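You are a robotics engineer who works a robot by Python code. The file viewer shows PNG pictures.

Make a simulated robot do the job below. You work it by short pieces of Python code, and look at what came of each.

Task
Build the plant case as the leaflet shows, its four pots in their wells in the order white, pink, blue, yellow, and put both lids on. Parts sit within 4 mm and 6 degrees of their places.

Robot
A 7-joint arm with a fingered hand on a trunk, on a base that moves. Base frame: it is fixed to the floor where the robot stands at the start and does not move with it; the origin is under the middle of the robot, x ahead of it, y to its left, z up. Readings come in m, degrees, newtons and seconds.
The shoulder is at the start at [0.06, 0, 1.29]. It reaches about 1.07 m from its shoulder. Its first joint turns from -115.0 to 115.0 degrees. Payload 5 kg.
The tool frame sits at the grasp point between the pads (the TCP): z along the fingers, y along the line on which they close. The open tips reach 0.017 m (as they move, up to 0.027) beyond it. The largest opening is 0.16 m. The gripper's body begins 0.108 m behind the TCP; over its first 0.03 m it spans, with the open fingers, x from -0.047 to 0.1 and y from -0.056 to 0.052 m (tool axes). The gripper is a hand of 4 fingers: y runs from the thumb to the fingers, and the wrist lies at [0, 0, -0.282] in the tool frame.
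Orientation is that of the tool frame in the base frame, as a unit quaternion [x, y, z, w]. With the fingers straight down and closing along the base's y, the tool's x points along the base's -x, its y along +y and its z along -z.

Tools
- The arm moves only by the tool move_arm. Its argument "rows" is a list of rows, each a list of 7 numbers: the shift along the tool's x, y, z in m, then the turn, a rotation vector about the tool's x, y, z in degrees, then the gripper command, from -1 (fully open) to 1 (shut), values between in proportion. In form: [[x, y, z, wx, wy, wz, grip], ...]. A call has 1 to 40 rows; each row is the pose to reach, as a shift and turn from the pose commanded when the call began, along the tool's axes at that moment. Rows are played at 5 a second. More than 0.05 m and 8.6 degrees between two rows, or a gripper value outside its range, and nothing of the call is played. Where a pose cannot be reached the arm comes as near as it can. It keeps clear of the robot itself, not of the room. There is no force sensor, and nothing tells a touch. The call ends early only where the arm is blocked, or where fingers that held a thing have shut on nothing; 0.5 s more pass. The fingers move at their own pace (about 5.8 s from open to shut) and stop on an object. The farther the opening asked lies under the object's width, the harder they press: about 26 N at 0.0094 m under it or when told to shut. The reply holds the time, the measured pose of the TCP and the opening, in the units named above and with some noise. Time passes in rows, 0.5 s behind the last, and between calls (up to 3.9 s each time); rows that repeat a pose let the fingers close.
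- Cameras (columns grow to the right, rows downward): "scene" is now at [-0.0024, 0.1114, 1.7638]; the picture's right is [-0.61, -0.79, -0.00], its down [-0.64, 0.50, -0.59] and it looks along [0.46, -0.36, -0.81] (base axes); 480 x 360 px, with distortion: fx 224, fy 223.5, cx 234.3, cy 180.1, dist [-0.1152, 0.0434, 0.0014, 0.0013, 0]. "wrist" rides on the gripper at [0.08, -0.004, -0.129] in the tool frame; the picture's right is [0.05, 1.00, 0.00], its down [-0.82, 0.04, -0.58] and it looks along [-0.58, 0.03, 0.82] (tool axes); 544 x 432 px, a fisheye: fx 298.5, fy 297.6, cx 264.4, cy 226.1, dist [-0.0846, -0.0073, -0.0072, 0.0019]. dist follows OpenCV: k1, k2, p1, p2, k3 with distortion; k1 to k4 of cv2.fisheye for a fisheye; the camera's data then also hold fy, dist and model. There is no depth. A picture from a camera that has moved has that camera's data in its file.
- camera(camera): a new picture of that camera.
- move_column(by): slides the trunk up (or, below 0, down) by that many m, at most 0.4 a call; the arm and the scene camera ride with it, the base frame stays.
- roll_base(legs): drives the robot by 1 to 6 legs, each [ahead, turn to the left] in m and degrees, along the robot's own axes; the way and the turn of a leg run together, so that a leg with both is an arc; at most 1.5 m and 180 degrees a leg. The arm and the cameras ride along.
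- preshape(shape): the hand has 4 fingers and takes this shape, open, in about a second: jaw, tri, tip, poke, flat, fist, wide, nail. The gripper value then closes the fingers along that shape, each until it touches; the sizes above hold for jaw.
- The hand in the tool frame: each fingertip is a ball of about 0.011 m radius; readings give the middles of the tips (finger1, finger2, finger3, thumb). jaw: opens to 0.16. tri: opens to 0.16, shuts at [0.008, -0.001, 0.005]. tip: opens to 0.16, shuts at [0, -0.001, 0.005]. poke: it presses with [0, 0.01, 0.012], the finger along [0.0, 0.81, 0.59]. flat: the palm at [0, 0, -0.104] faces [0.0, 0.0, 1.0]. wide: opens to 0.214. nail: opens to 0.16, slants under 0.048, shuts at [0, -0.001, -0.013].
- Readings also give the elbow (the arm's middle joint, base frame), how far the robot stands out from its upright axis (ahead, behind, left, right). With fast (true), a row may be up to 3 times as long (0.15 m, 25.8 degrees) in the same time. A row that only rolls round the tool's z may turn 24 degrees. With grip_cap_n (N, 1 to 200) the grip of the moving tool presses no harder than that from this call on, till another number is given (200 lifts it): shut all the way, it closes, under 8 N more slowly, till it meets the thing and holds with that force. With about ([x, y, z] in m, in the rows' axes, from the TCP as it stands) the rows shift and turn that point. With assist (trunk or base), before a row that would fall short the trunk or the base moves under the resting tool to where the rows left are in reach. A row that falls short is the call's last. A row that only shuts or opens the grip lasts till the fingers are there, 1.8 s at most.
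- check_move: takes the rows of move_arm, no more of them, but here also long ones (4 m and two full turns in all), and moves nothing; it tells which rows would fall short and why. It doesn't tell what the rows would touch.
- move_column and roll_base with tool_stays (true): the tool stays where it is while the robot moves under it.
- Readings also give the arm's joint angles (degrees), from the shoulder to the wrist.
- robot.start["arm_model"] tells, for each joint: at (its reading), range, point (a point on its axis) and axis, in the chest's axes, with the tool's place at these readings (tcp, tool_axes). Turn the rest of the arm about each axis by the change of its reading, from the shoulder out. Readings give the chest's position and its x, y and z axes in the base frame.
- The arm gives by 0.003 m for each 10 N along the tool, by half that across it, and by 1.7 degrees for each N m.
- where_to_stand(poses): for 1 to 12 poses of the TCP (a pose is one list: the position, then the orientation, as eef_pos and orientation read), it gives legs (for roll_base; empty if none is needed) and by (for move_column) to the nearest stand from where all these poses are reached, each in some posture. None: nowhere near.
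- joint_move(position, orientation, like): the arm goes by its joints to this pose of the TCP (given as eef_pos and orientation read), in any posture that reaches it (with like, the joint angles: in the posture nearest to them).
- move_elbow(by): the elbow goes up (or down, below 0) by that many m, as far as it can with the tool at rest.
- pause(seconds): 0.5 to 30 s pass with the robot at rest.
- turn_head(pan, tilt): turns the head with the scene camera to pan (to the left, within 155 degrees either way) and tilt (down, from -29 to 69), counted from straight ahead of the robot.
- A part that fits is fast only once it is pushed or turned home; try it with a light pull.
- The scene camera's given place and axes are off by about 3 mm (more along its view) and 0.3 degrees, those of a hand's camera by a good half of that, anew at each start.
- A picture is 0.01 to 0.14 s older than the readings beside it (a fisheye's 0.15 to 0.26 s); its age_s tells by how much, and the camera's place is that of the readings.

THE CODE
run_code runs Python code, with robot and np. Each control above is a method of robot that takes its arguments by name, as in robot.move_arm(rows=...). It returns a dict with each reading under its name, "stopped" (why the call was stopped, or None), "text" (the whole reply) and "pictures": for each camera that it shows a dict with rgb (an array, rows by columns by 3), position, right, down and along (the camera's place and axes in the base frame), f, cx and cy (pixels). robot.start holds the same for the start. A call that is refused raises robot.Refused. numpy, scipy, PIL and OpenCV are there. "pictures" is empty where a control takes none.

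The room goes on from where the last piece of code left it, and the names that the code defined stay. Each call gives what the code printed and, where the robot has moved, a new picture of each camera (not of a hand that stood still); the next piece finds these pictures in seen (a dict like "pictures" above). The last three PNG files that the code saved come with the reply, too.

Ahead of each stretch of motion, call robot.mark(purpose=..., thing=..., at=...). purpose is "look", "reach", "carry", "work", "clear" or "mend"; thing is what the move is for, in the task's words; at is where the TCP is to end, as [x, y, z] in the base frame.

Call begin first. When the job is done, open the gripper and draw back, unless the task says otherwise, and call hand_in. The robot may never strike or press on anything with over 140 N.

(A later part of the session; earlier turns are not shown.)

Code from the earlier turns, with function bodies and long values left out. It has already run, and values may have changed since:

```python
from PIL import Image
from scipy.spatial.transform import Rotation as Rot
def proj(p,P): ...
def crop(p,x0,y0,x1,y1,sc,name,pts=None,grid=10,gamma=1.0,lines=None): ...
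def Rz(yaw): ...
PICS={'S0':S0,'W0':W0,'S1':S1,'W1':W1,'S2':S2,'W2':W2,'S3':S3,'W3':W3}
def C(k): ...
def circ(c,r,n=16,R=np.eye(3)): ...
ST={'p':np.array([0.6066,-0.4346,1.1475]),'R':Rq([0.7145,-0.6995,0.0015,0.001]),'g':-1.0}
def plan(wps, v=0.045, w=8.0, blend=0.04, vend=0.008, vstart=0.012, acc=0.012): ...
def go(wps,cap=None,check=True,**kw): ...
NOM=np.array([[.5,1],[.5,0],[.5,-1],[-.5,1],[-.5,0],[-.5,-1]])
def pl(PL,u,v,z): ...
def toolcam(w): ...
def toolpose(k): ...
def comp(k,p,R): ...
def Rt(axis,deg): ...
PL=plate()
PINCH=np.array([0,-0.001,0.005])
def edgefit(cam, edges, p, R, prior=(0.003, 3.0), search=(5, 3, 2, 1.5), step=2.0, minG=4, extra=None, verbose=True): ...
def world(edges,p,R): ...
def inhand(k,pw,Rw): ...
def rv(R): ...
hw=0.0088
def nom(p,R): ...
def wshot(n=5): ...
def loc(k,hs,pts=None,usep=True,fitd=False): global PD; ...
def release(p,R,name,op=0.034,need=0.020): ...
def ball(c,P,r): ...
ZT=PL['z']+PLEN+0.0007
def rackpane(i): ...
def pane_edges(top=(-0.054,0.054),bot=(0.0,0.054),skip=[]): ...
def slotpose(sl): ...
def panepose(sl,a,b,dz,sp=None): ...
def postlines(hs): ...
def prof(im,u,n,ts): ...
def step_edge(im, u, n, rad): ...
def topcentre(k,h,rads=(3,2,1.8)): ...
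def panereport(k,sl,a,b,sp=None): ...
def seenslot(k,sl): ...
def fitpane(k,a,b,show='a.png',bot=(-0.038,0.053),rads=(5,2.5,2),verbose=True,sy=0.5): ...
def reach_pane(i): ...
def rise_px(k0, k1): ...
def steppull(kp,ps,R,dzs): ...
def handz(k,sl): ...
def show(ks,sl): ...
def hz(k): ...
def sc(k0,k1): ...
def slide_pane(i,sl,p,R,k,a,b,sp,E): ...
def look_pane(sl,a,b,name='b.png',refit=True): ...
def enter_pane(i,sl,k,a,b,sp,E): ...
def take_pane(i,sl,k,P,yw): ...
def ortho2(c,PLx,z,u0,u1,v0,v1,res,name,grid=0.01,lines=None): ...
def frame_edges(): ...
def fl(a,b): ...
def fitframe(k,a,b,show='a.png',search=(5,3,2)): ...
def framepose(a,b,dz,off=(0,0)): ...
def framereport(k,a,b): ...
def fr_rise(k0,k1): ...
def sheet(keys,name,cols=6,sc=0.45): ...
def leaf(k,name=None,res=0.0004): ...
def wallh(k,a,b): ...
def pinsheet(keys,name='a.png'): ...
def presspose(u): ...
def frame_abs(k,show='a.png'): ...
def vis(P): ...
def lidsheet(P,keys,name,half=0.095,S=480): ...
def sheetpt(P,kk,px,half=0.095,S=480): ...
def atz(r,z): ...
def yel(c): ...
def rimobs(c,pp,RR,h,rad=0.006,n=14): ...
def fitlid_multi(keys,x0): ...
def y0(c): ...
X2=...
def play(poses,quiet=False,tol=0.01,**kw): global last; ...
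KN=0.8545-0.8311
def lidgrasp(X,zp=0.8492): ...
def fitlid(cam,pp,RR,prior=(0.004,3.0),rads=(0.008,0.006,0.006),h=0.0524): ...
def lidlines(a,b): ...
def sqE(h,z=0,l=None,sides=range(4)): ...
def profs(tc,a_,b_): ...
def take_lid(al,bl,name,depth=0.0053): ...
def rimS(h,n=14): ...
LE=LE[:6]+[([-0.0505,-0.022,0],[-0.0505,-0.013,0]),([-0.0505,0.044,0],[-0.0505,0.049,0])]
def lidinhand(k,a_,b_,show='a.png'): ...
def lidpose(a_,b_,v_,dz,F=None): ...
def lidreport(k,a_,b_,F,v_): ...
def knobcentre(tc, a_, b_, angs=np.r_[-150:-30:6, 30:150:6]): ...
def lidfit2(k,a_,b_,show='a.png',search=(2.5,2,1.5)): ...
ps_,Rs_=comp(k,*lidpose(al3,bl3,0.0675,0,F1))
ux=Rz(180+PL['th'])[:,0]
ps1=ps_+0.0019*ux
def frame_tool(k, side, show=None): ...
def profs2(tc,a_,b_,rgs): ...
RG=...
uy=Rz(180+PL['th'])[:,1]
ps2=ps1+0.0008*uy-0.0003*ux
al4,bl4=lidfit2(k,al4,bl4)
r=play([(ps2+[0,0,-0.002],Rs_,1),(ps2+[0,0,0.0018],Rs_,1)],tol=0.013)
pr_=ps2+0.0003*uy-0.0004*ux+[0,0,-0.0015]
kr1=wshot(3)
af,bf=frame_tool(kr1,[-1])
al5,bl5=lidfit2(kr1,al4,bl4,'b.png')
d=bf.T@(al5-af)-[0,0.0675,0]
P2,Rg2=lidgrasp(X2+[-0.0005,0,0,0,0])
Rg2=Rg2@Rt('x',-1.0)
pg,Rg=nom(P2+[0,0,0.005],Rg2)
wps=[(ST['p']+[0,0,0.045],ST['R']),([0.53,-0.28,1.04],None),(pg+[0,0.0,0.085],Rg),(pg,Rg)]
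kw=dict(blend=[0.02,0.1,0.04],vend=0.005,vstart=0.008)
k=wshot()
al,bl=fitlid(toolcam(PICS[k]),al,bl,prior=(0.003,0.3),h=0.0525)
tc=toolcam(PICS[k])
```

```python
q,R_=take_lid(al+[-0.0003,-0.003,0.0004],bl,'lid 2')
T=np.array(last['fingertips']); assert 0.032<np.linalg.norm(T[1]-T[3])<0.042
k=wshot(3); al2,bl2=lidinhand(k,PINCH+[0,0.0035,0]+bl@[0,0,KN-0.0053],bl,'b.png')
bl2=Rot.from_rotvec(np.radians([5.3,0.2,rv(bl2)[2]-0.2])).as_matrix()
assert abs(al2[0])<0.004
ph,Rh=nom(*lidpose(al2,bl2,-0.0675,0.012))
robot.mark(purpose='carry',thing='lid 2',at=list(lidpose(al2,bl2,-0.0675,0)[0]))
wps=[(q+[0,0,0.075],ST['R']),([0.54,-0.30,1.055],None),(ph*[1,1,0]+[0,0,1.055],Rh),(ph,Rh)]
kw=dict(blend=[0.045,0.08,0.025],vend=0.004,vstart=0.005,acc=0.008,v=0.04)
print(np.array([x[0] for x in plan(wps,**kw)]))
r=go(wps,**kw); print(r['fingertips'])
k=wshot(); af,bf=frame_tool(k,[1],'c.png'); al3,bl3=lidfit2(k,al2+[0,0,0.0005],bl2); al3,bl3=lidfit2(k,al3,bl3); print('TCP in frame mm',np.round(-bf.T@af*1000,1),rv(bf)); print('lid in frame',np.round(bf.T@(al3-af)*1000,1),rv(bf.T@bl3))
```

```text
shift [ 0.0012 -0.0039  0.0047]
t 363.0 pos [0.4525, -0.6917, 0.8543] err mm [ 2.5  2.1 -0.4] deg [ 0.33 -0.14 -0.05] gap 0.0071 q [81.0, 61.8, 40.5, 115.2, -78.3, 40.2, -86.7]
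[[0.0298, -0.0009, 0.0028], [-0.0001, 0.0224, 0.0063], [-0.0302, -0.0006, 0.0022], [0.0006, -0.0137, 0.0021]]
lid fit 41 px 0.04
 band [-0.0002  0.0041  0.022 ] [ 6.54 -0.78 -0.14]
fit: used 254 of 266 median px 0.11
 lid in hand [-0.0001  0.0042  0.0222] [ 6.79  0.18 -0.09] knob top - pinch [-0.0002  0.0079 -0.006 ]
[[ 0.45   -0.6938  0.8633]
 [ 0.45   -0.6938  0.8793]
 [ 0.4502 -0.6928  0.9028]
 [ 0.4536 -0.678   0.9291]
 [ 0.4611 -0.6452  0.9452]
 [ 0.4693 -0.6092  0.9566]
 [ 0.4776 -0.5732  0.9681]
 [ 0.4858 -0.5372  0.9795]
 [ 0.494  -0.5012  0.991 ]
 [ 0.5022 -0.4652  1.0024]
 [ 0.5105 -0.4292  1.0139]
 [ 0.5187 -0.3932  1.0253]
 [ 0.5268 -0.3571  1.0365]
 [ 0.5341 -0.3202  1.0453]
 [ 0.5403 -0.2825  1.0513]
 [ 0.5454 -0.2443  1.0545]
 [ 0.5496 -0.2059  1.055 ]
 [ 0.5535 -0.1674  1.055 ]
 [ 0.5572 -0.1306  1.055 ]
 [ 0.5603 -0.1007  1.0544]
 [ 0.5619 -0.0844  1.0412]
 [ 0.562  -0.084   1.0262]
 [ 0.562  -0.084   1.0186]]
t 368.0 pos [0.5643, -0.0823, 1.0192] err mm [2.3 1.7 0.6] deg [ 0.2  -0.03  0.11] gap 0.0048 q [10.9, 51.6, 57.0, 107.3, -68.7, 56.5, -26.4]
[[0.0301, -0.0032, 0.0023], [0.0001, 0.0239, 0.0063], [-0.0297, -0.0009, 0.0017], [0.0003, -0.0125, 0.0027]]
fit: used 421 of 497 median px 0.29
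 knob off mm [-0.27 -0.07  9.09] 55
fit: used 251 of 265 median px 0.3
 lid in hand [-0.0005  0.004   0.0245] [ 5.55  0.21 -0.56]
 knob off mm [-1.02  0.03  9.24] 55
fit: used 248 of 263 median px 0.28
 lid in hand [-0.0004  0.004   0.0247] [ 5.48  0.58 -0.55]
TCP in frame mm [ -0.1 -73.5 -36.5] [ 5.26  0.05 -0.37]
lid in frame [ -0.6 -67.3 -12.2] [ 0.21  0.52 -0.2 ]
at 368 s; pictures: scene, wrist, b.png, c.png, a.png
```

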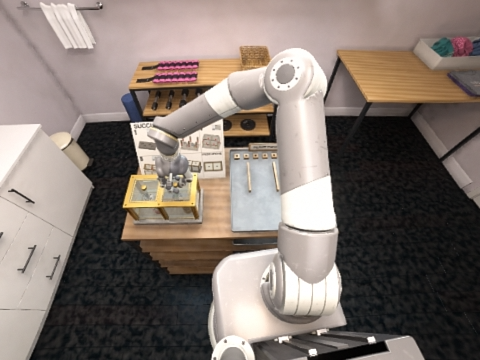

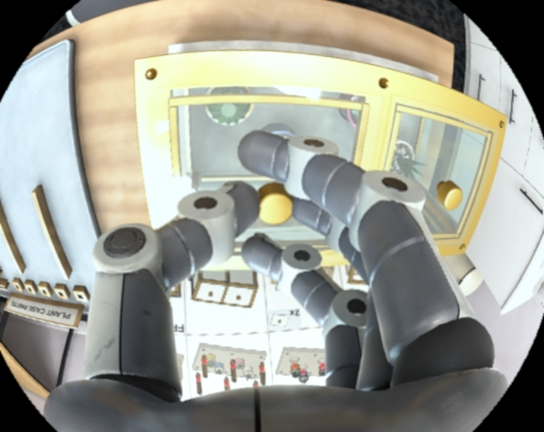

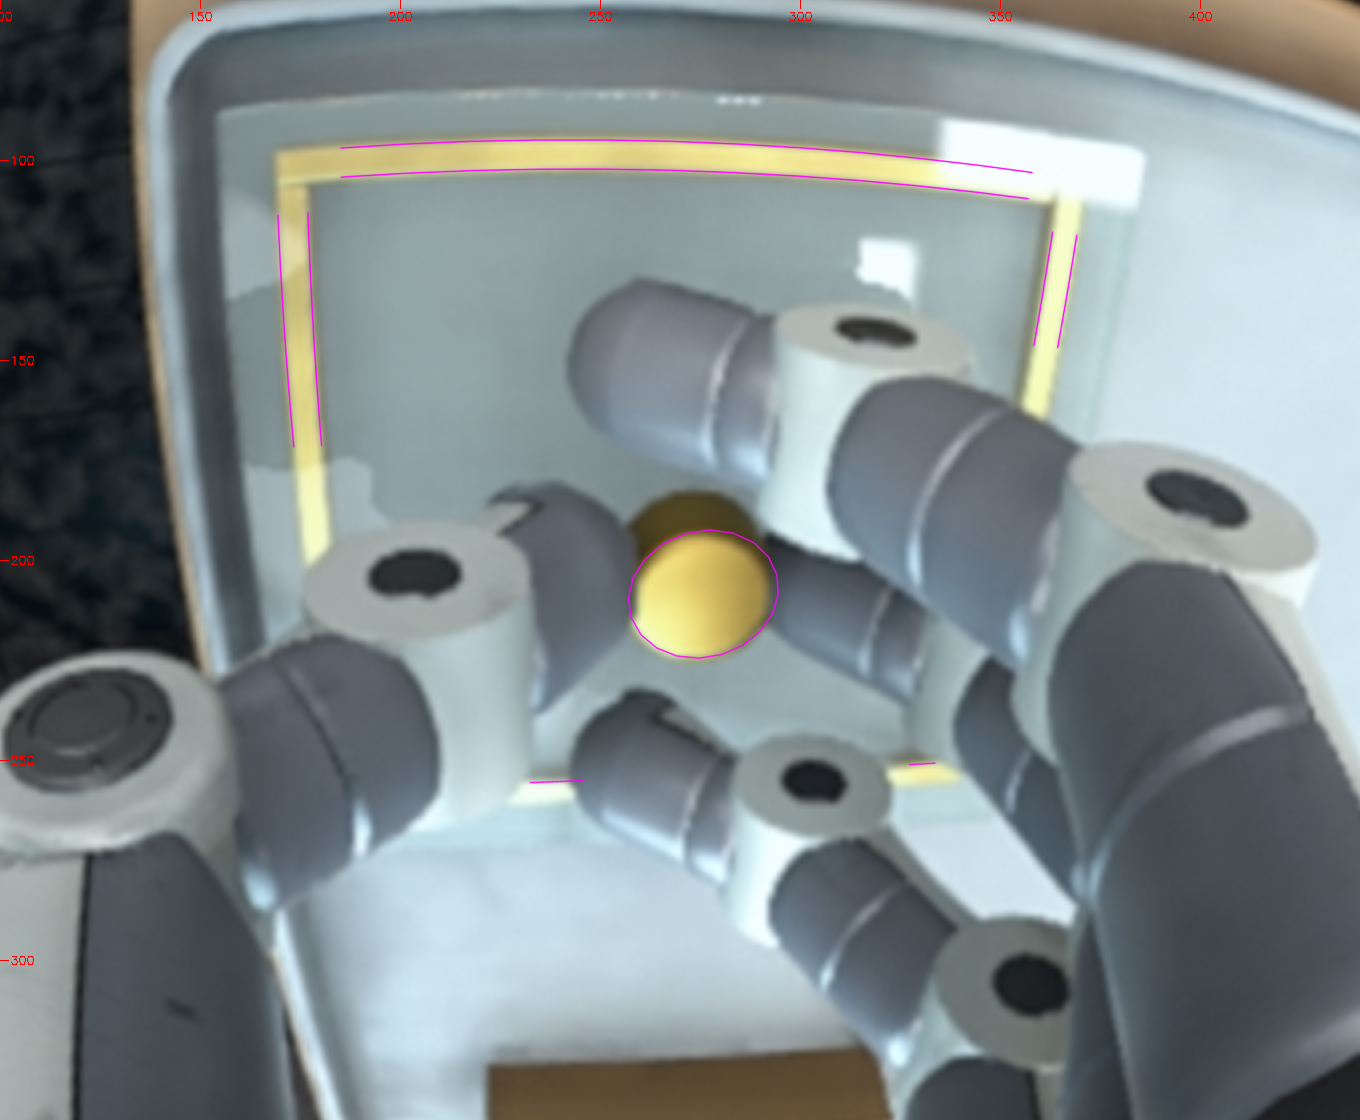

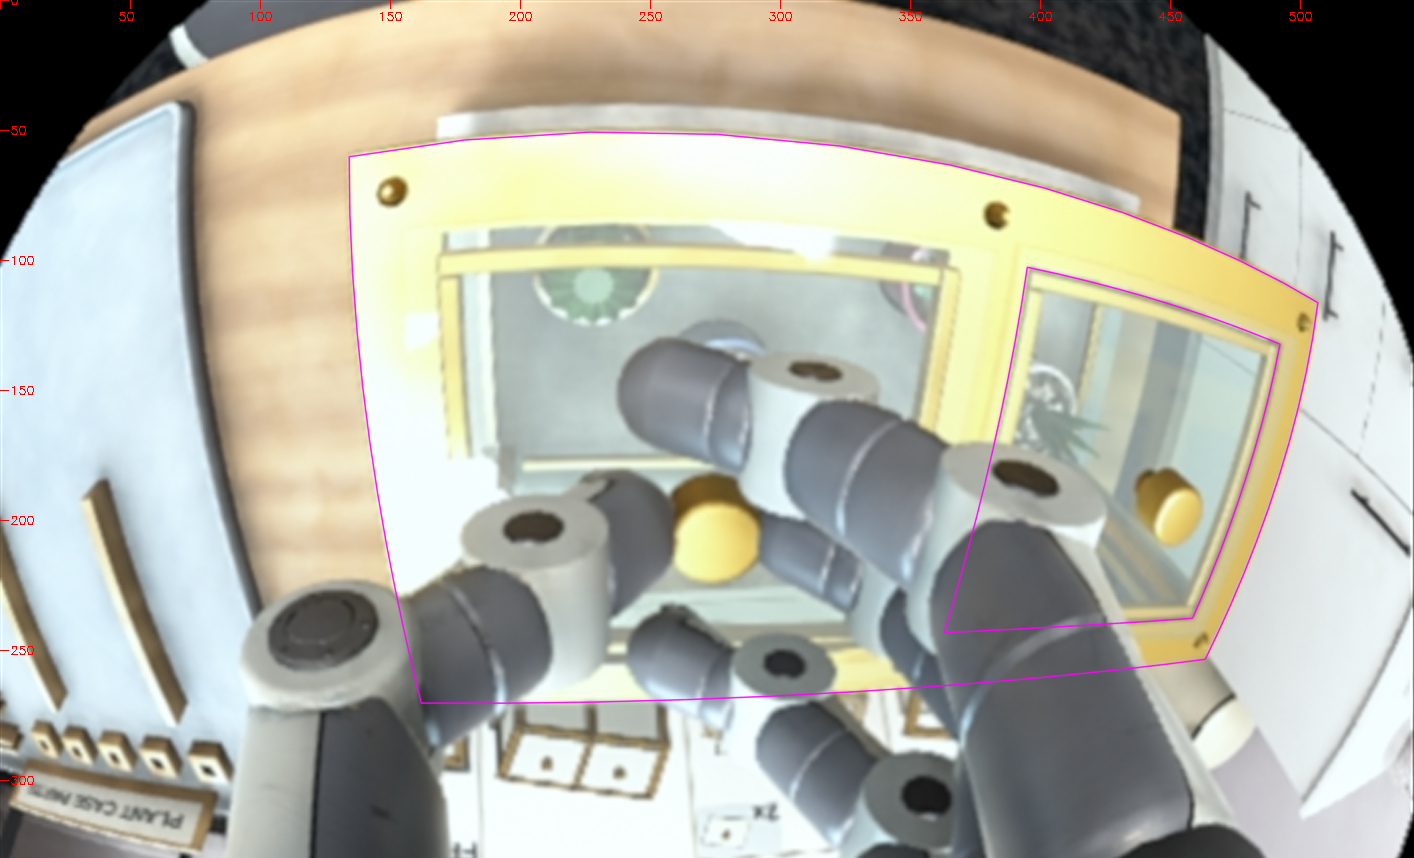

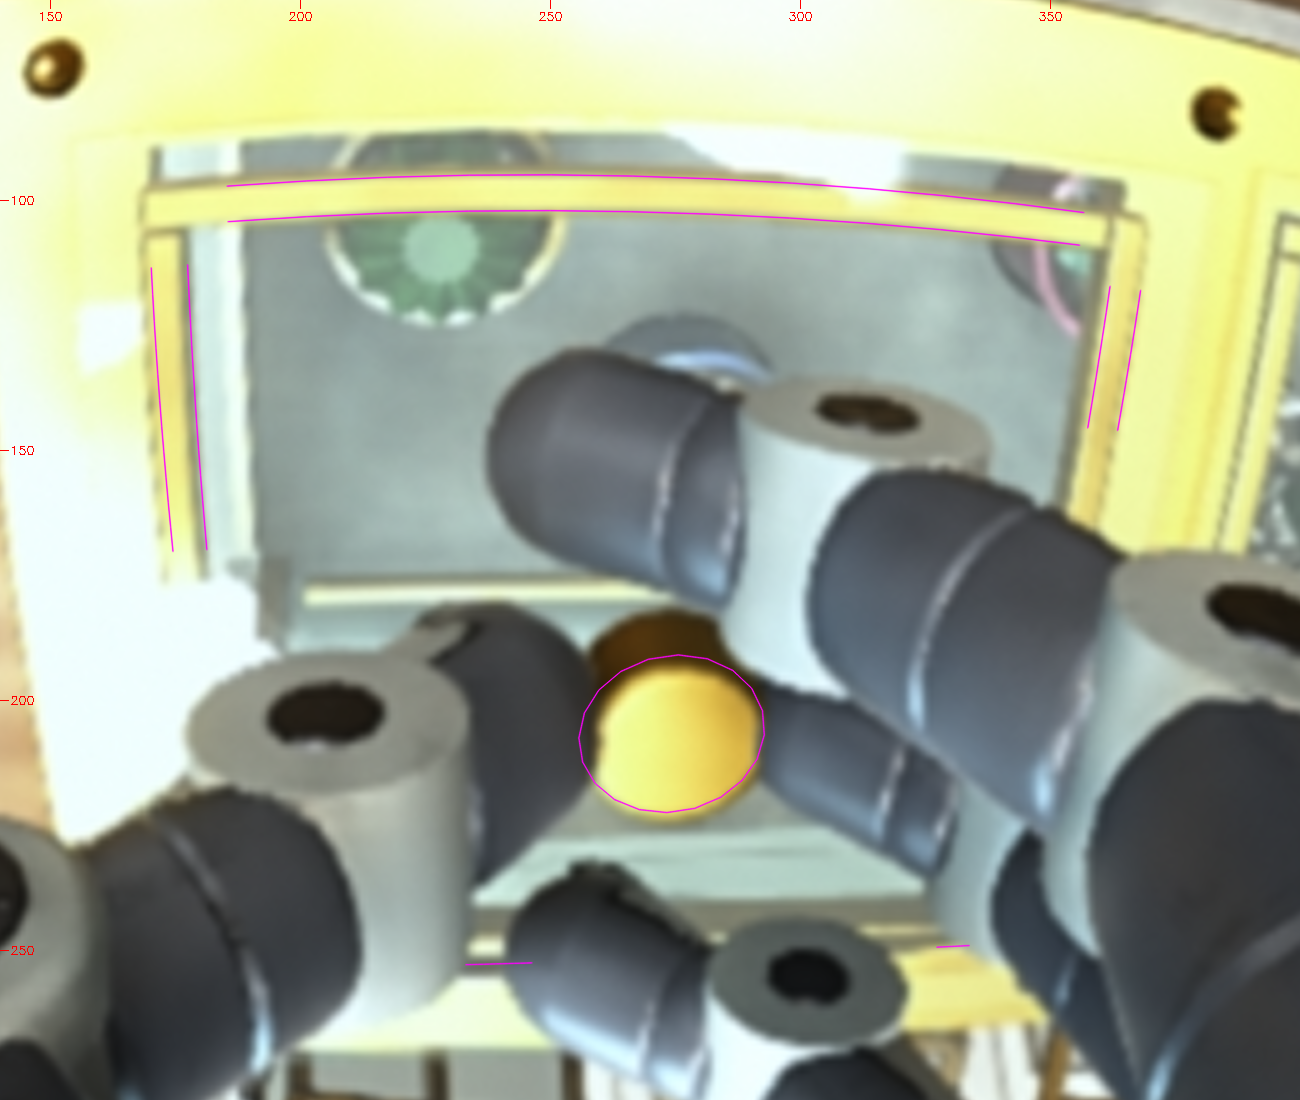

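```python
tc=toolcam(PICS[k]); ty=dict(tc); Y=yel(tc); ty['rgb']=np.stack([Y,Y,tc['rgb'][...,0]*0.3],-1)
u=np.array([140+677/5,60+744/5])
LE2=LE[:6]+[([-0.0505,-0.022,0],[-0.0505,-0.016,0]),([-0.0505,0.040,0],[-0.0505,0.046,0])]
al3,bl3=edgefit(ty,LE2,np.array([-0.0004,0.0035,0.023]),Rot.from_rotvec(np.radians([6,0.3,-0.4])).as_matrix(),prior=(0.002,2),search=(2,1.5),extra=lambda p_,R_:np.tile((proj(tc,[p_+R_@[0,0,-KN]])[0]-u)/0.5,6))
print(al3,rv(bl3)); print('lid in frame',np.round(bf.T@(al3-af)*1000,1),rv(bf.T@bl3))
op=[(af+bf@(np.array(e[0])+[0,-0.0675,0]),af+bf@(np.array(e[1])+[0,-0.0675,0])) for e in sqE(0.0565,l=0.0565,sides=[0,2])]
crop(tc,140,60,400,280,5,'a.png',lines=world(LE2,al3,bl3)+lidlines(al3,bl3)[4:]+op,grid=50,gamma=1.5)
```

```text
fit: used 262 of 263 median px 0.23
[-0.0002  0.0036  0.0229] [ 7.6   0.12 -0.02]
lid in frame [ -0.3 -67.8 -14. ] [2.34 0.09 0.35]
at 368 s; pictures: a.png
```

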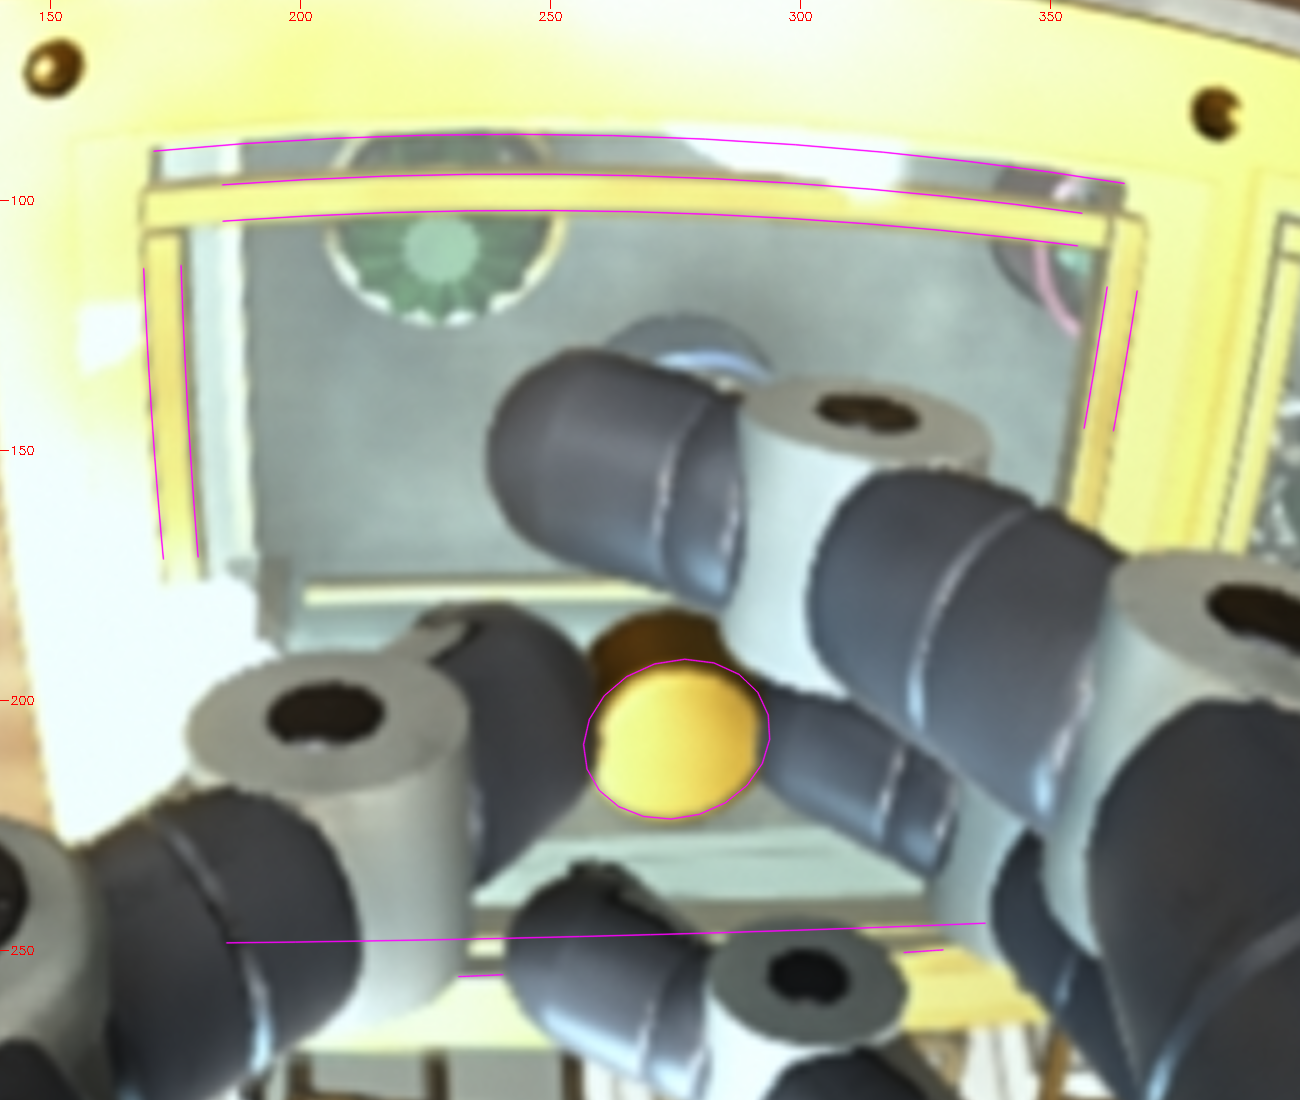

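```python
bl3=Rot.from_rotvec(np.radians([6.6,0.1,-0.15])).as_matrix()
pt,Rt_=toolpose(k); F2=(pt+Rt_@af+0.0005*ux,Rt_@bf)
ps_,Rs_=comp(k,*lidpose(al3,bl3,-0.0675,0,F2)); print(ps_,ST['p'])
robot.mark(purpose='carry',thing='lid 2',at=list(ps_))
r=play([(ps_+[0,0,z],Rs_,1) for z in(0.009,0.005,0.0015,-0.0015)])
k=wshot(3); af,bf=frame_tool(k,[1]); print('TCP in frame mm',np.round(-bf.T@af*1000,1),rv(bf)); al4,bl4=lidfit2(k,al3,bl3,search=(1.5,1.5)); print('lid in frame',np.round(bf.T@(al4-af)*1000,1),rv(bf.T@bl4)); print(r['fingertips'])
profs2(toolcam(PICS[k]),af+bf@[0,-0.0675,0],bf,RG)
```

```text
[ 0.5612 -0.0841  1.0044] [ 0.562  -0.084   1.0186]
t 369.0 pos [0.5642, -0.0836, 1.006] err mm [3.  0.5 3.1] deg [ 0.13 -0.03 -0.01] gap 0.004 q [11.3, 52.7, 56.3, 108.3, -69.4, 53.4, -24.8]
fit: used 427 of 508 median px 0.29
TCP in frame mm [  0.1 -73.4 -23.1] [ 6.74  0.3  -0.31]
 knob off mm [-0.35 -0.2   9.05] 55
fit: used 252 of 266 median px 0.12
 lid in hand [-0.0001  0.0034  0.0232] [ 6.64  0.77 -0.15]
lid in frame [ -0.1 -67.4  -0.5] [-0.1   0.48  0.12]
[[0.0301, -0.0032, 0.0023], [0.0, 0.0231, 0.0068], [-0.0288, -0.0024, 0.002], [-0.0004, -0.0138, 0.0035]]
0 (-0.048, -0.036) [(50.2, 33), (54.4, -56), (56.7, 52), (60.7, -10)]
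0 (0.036, 0.048) [(46.6, 3), (50.1, 52), (54.1, -59), (56.7, 50), (60.2, -5), (61.6, 4)]
1 (-0.048, -0.04) [(45.0, -7), (47.0, -5), (49.5, 8), (51.2, 47), (55.2, -39), (56.6, 44), (64.4, -3)]
1 (-0.025, -0.018) [(45.1, 5), (45.8, 5), (49.0, -23), (51.1, 51), (55.2, -39), (56.7, 38), (64.2, -4)]
2 (0.017, 0.022) [(47.6, -20), (50.4, 39), (55.6, -21), (57.4, 19), (66.2, 3)]
2 (-0.049, -0.044) [(50.8, 30), (55.2, -16), (57.4, 24)]
3 (0.04, 0.048) [(46.8, 63), (49.0, -75), (50.2, 47), (52.8, -15), (54.3, 17), (55.8, -32), (57.0, 36), (61.6, -14), (65.3, 4)]
3 (0.02, 0.028) [(46.9, 58), (49.2, -63), (50.4, 41), (54.4, 31), (55.7, -59), (57.1, 57), (61.7, -5), (66.0, -5), (67.2, 5)]
at 369 s; pictures: scene, wrist, a.png
```

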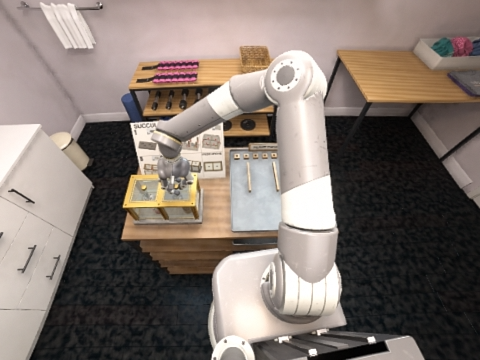

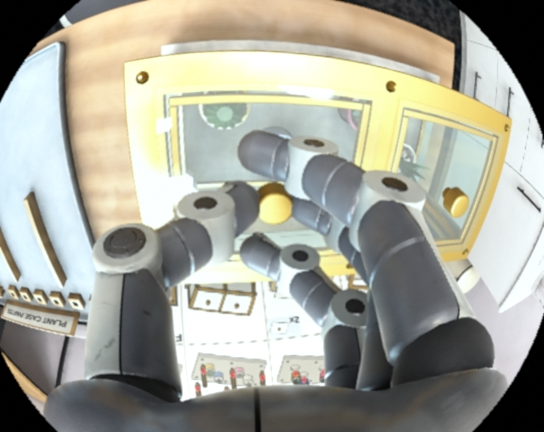

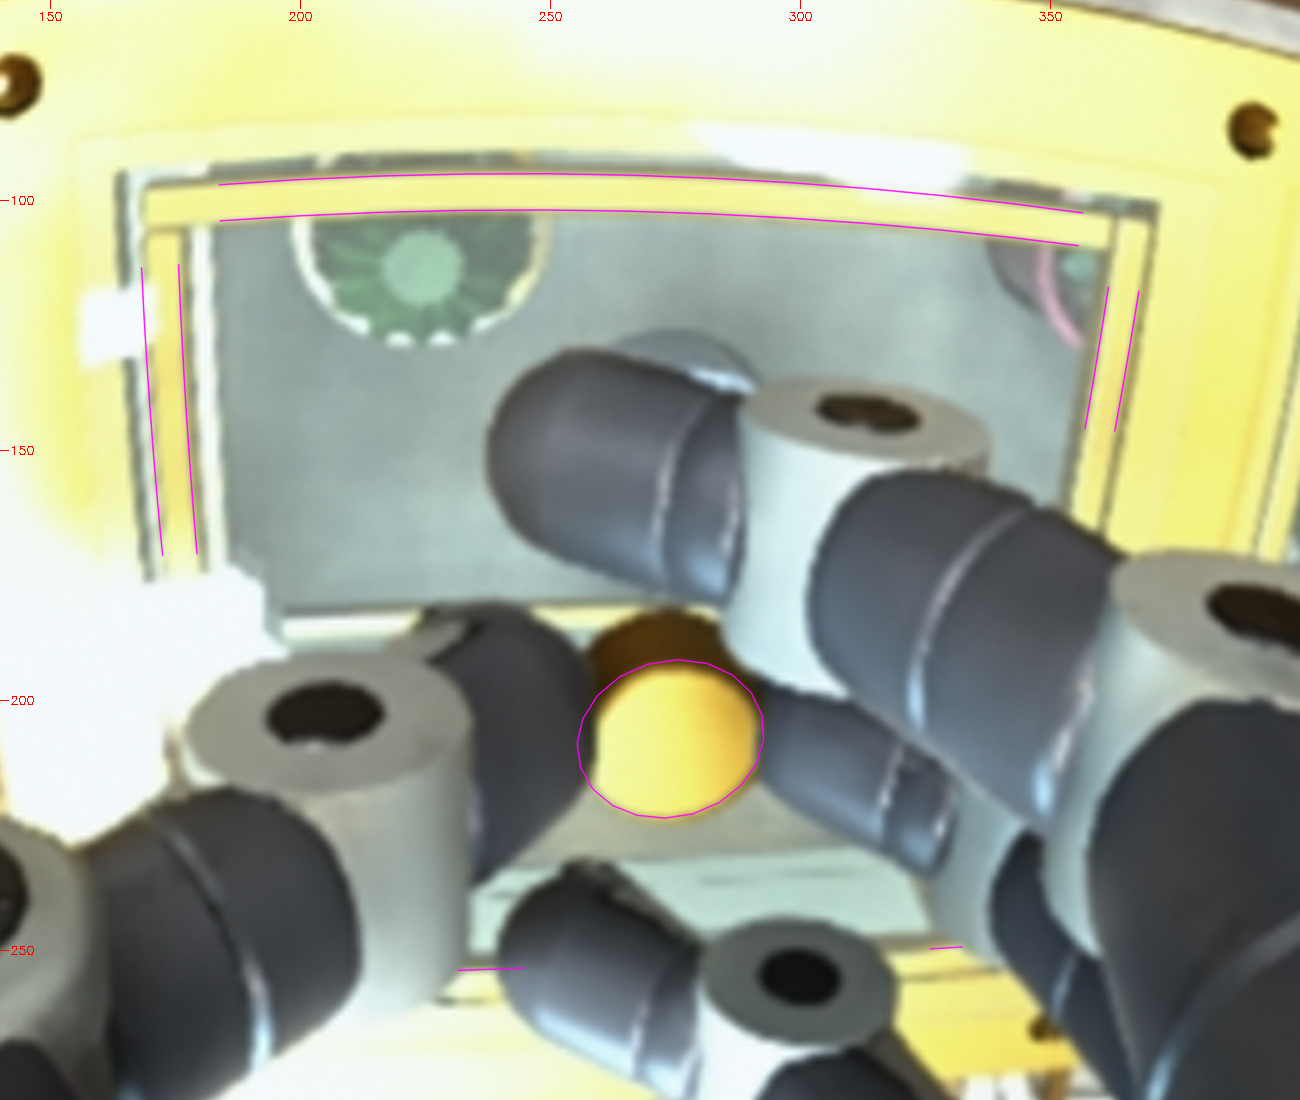

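```python
robot.mark(purpose='work',thing='lid 2',at=list(ps_))
r=play([(ps_+[0,0,z],Rs_,1) for z in(-0.0045,-0.0058,-0.0045,-0.001)])
release(ps_+[0,0,0.0],Rs_,'lid 2',op=0.036,need=0.027); print(last['fingertips'])
kr2=wshot(3); af,bf=frame_tool(kr2,[1]); al5,bl5=lidfit2(kr2,al4,bl4,None,search=(1.5,1.5)); print('lid in frame',np.round(bf.T@(al5-af)*1000,1),rv(bf.T@bl5))
d=bf.T@(al5-af)-[0,-0.0675,0]; assert np.abs(d[:2]).max()<0.0022 and abs(d[2])<0.0015
T=np.array(last['fingertips']); kn=al5+bl5@[0,0,-KN+0.005]; print('tips to knob axis',T[1][1]-kn[1],kn[1]-T[3][1]); assert min(T[1][1]-kn[1],kn[1]-T[3][1])>0.022
pe=np.array([0.40,-0.09,1.10]); Re=Rz(180+PL['th']+15)
robot.mark(purpose='clear',thing='plant case',at=list(pe))
r=go([(ps_+[0,0,0.05],Rs_),(pe,Re,-1)],blend=0.025,vstart=0.006,v=0.03,acc=0.008)
```

```text
t 370.0 pos [0.5639, -0.0836, 1.0059] err mm [2.7 0.5 2.5] deg [ 0.01 -0.02 -0.01] gap 0.004 q [11.2, 52.6, 56.2, 108.3, -69.4, 53.3, -24.7]
t 371.1 pos [0.5618, -0.0841, 1.0072] err mm [ 0.6 -0.   2.8] deg [ 0.01 -0.02 -0.01] gap 0.0381 q [11.2, 52.4, 56.3, 108.5, -69.3, 53.4, -24.7]
[[0.0311, 0.0211, 0.0054], [0.0001, 0.0368, 0.0069], [-0.0301, 0.0233, 0.0053], [0.0, -0.0298, 0.0012]]
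fit: used 440 of 503 median px 0.3
 knob off mm [-1.95  0.09  9.16] 55
fit: used 160 of 265 median px 0.15
 lid in hand [0.0002 0.0034 0.0223] [ 5.97 -0.73 -0.05]
lid in frame [  2.  -67.8  -1. ] [-0.83 -1.04  0.28]
tips to knob axis 0.03144331123762816 0.03515668876237184
t 373.6 pos [0.4005, -0.089, 1.1001] err mm [0.5 1.  0.1] deg [-0.13  0.22 -0.1 ] gap 0.1596 q [15.1, 36.2, 73.7, 125.5, -61.8, 62.0, -29.1]
at 374 s; pictures: scene, wrist
```

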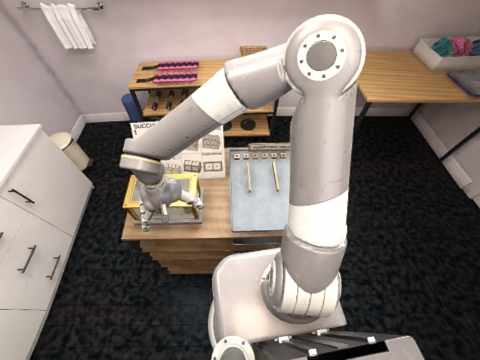

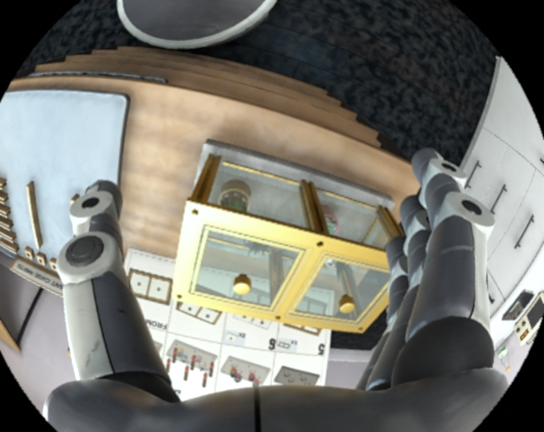

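```python
kf=wshot(10); loc(kf,[]); c=C(kf); Ff=frame_abs(kf,None)
o=crop(c,160,125,410,350,5.5,None,grid=0); Image.fromarray(o[::-1,::-1]).save('a.png')
ln=[]
for v_ in(0.0675,-0.0675):
    ln+=circ(Ff[0]+Ff[1]@[0,v_,-KN],0.0093,24)
for n in NOM:
    if n[0]<0:
        for s_ in(1,-1): ln.append((pl(PL,n[0]*0.135-hw,n[1]*0.135+s_*hw,0.8495),pl(PL,n[0]*0.135-hw,n[1]*0.135+s_*hw,ZT-0.006)))
o=crop(c,160,125,410,350,5.5,None,grid=0,lines=ln); Image.fromarray(o[::-1,::-1]).save('b.png')
crop(toolcam(PICS[kr2]),120,50,520,300,3.6,'c.png',grid=0,gamma=1.5)
for v_ in(0.0675,-0.0675):
    print('lid',v_); profs2(c,Ff[0]+Ff[1]@[0,v_,0],Ff[1],[(q_,(-0.04,0.04)) for q_ in range(4)])
    knobcentre(c,Ff[0]+Ff[1]@[0,v_,-0.0005],Ff[1])
```

```text
loc 0 69 [ 3.56  0.18 -0.  ] res px [] 0.18 
fit: used 276 of 307 median px 0.25
frame [ 0.572  -0.0106  0.9836] d mm [ 2.1 -0.2 -0.7] [-0.09  0.17  0.13]
lid 0.0675
0 (-0.04, 0.04) [(50.3, 14), (54.2, -9), (57.0, 7), (59.2, 3)]
1 (-0.04, 0.04) [(47.9, 14), (52.9, -11), (57.1, 3), (61.6, -3), (63.3, -3), (64.6, -3)]
2 (-0.04, 0.04) [(49.4, 11), (53.5, -7), (58.0, 6)]
3 (-0.04, 0.04) [(51.4, 11), (55.6, -6), (59.7, -4), (62.4, 4)]
 knob off mm [-0.1  -1.41  9.53] 49
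lid -0.0675
0 (-0.04, 0.04) [(49.7, 27), (53.6, -22), (56.3, 20), (60.9, 3)]
1 (-0.04, 0.04) [(50.6, 24), (54.5, -16), (57.3, 13)]
2 (-0.04, 0.04) [(45.3, -8), (50.0, 19), (54.3, -8), (58.2, 8)]
3 (-0.04, 0.04) [(49.6, 24), (53.7, -25), (56.2, 26)]
 knob off mm [-0.37  0.29  9.33] 55
at 374 s; pictures: a.png, b.png, c.png
```

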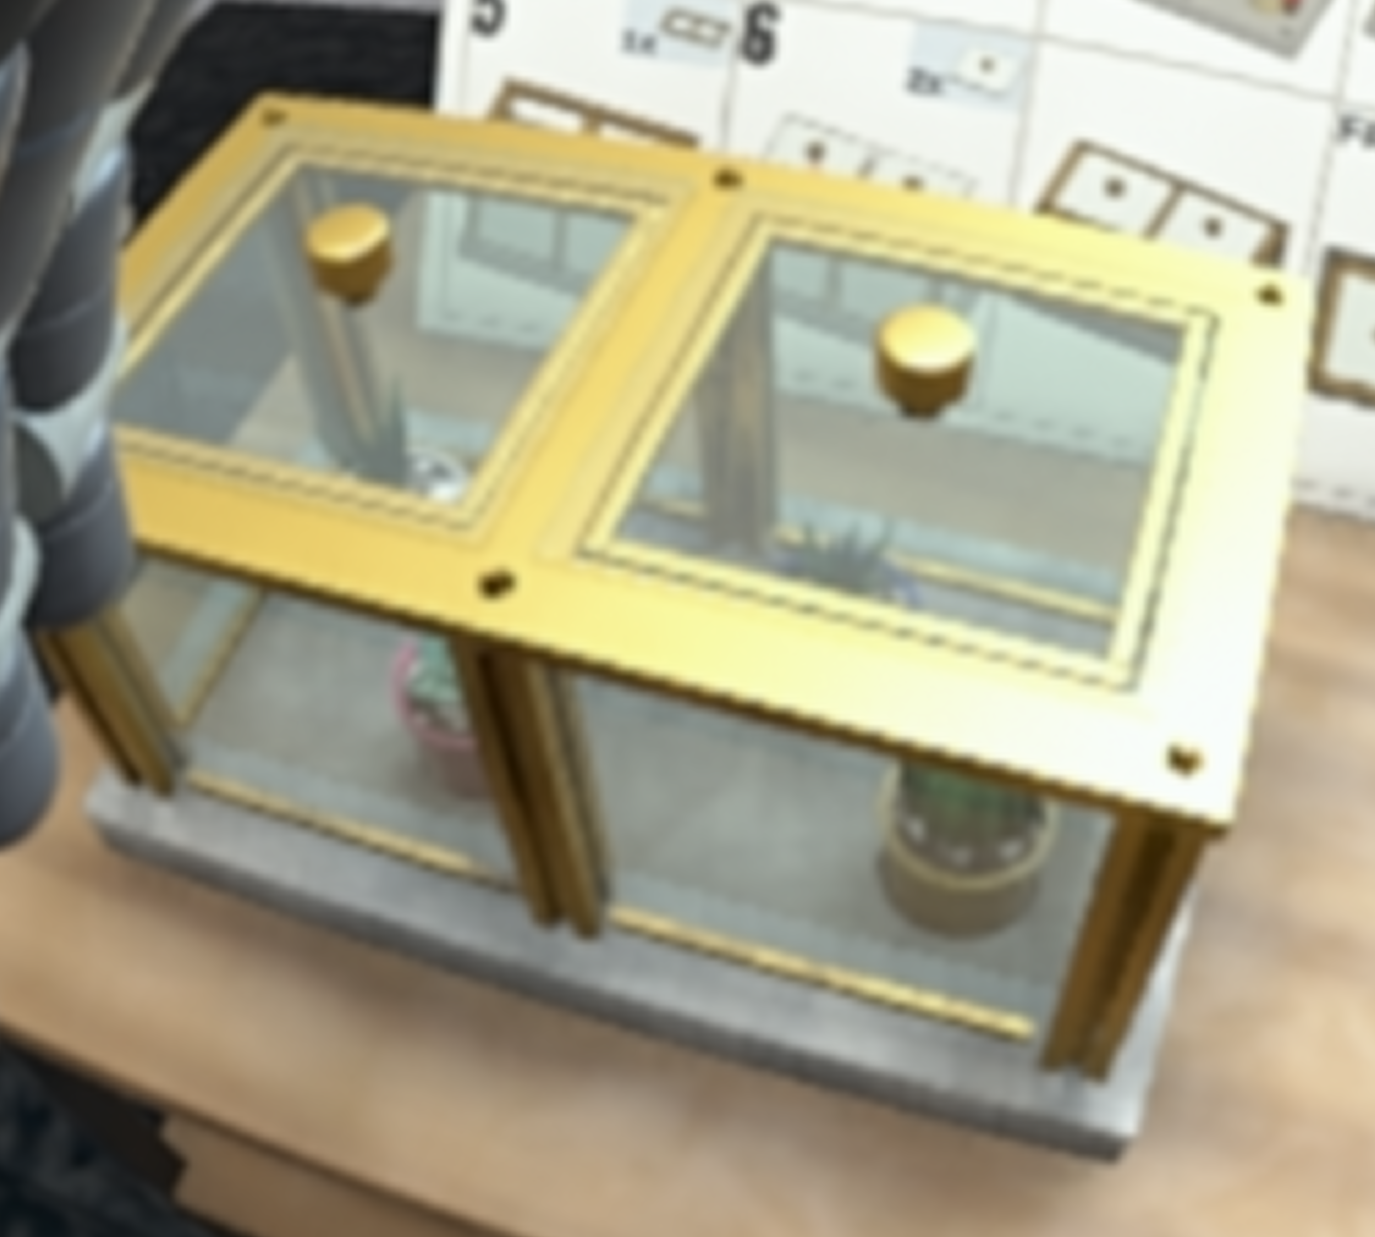

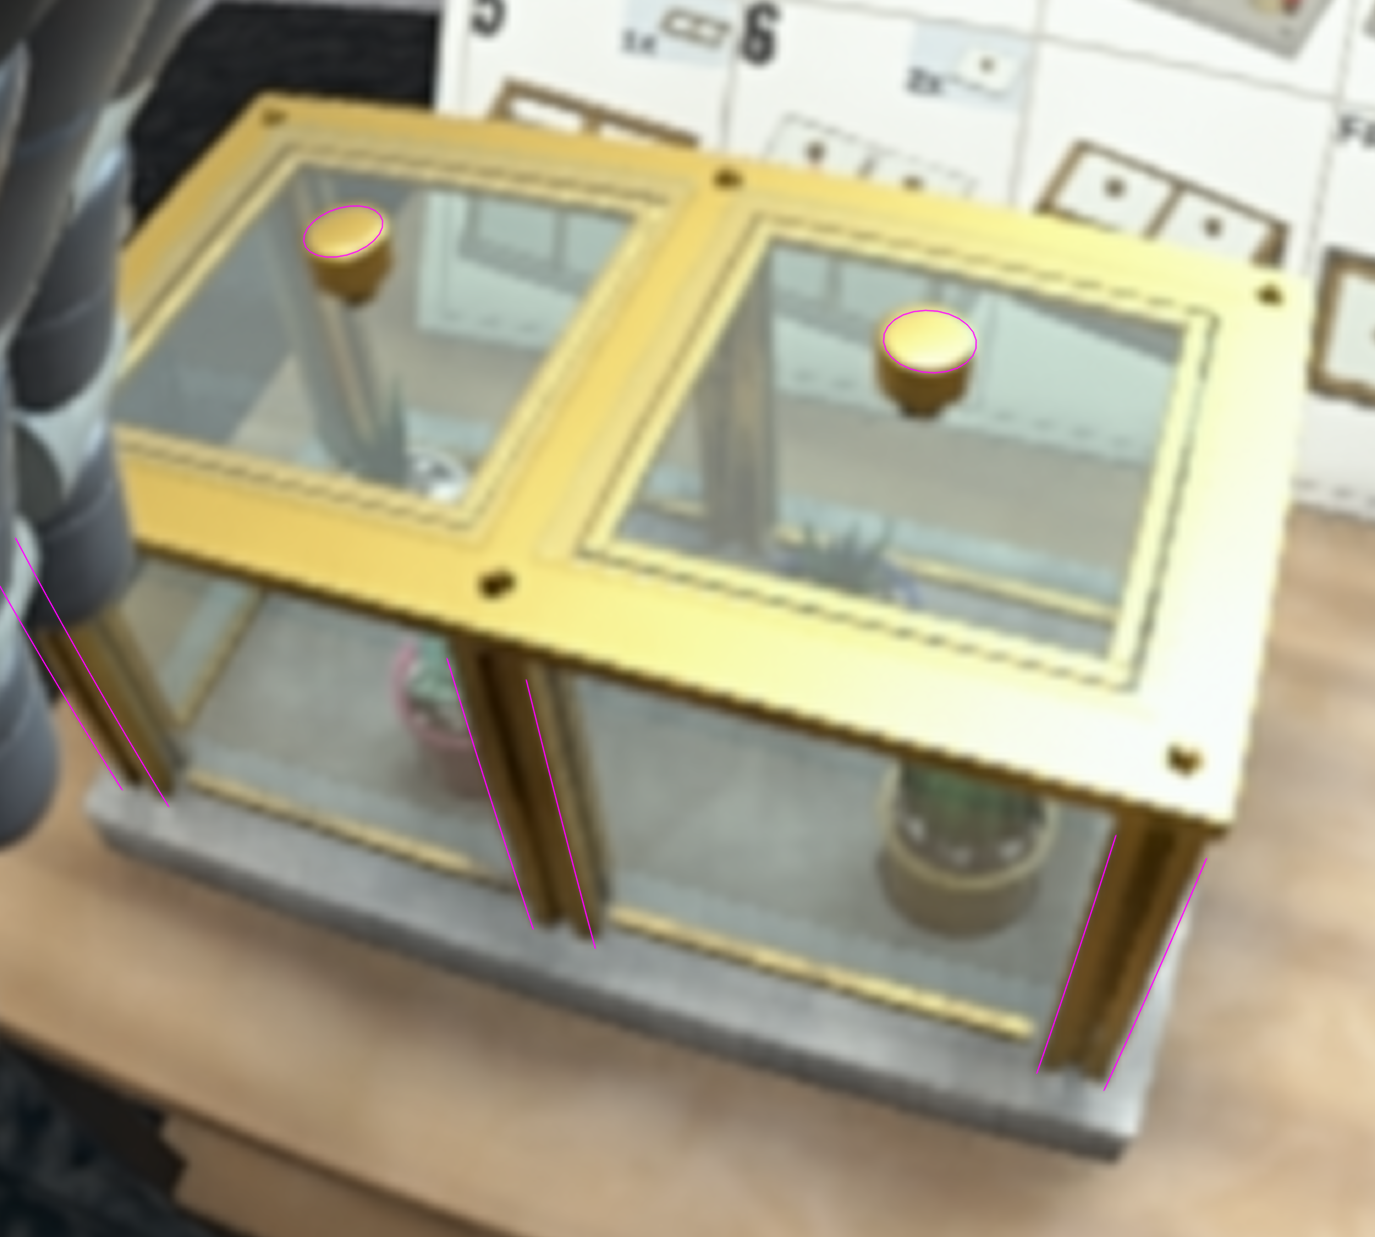

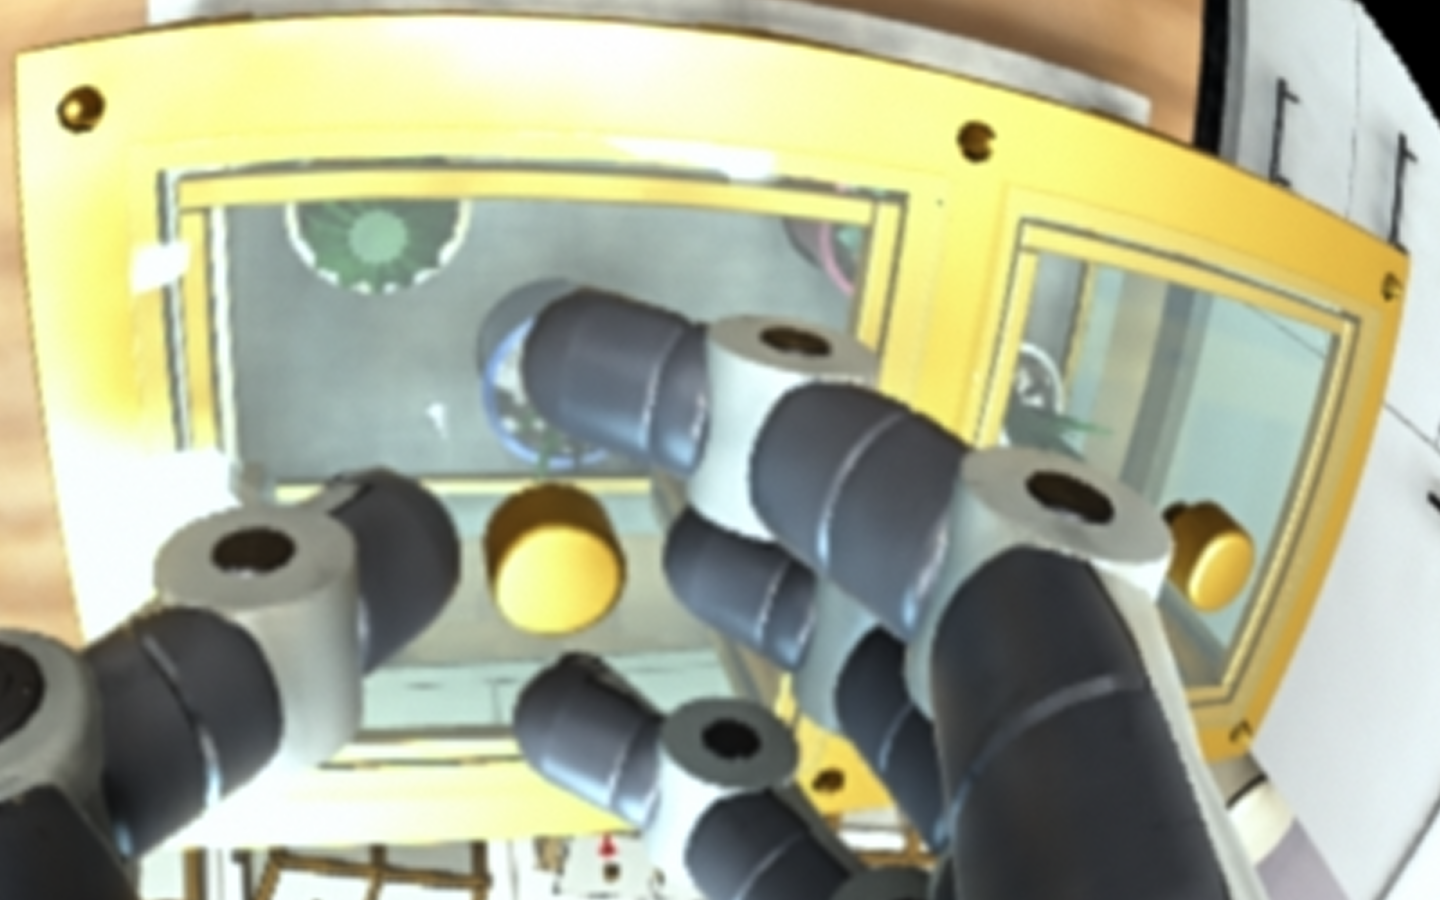

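Request:
hand_in()

```text
Handed in.
```

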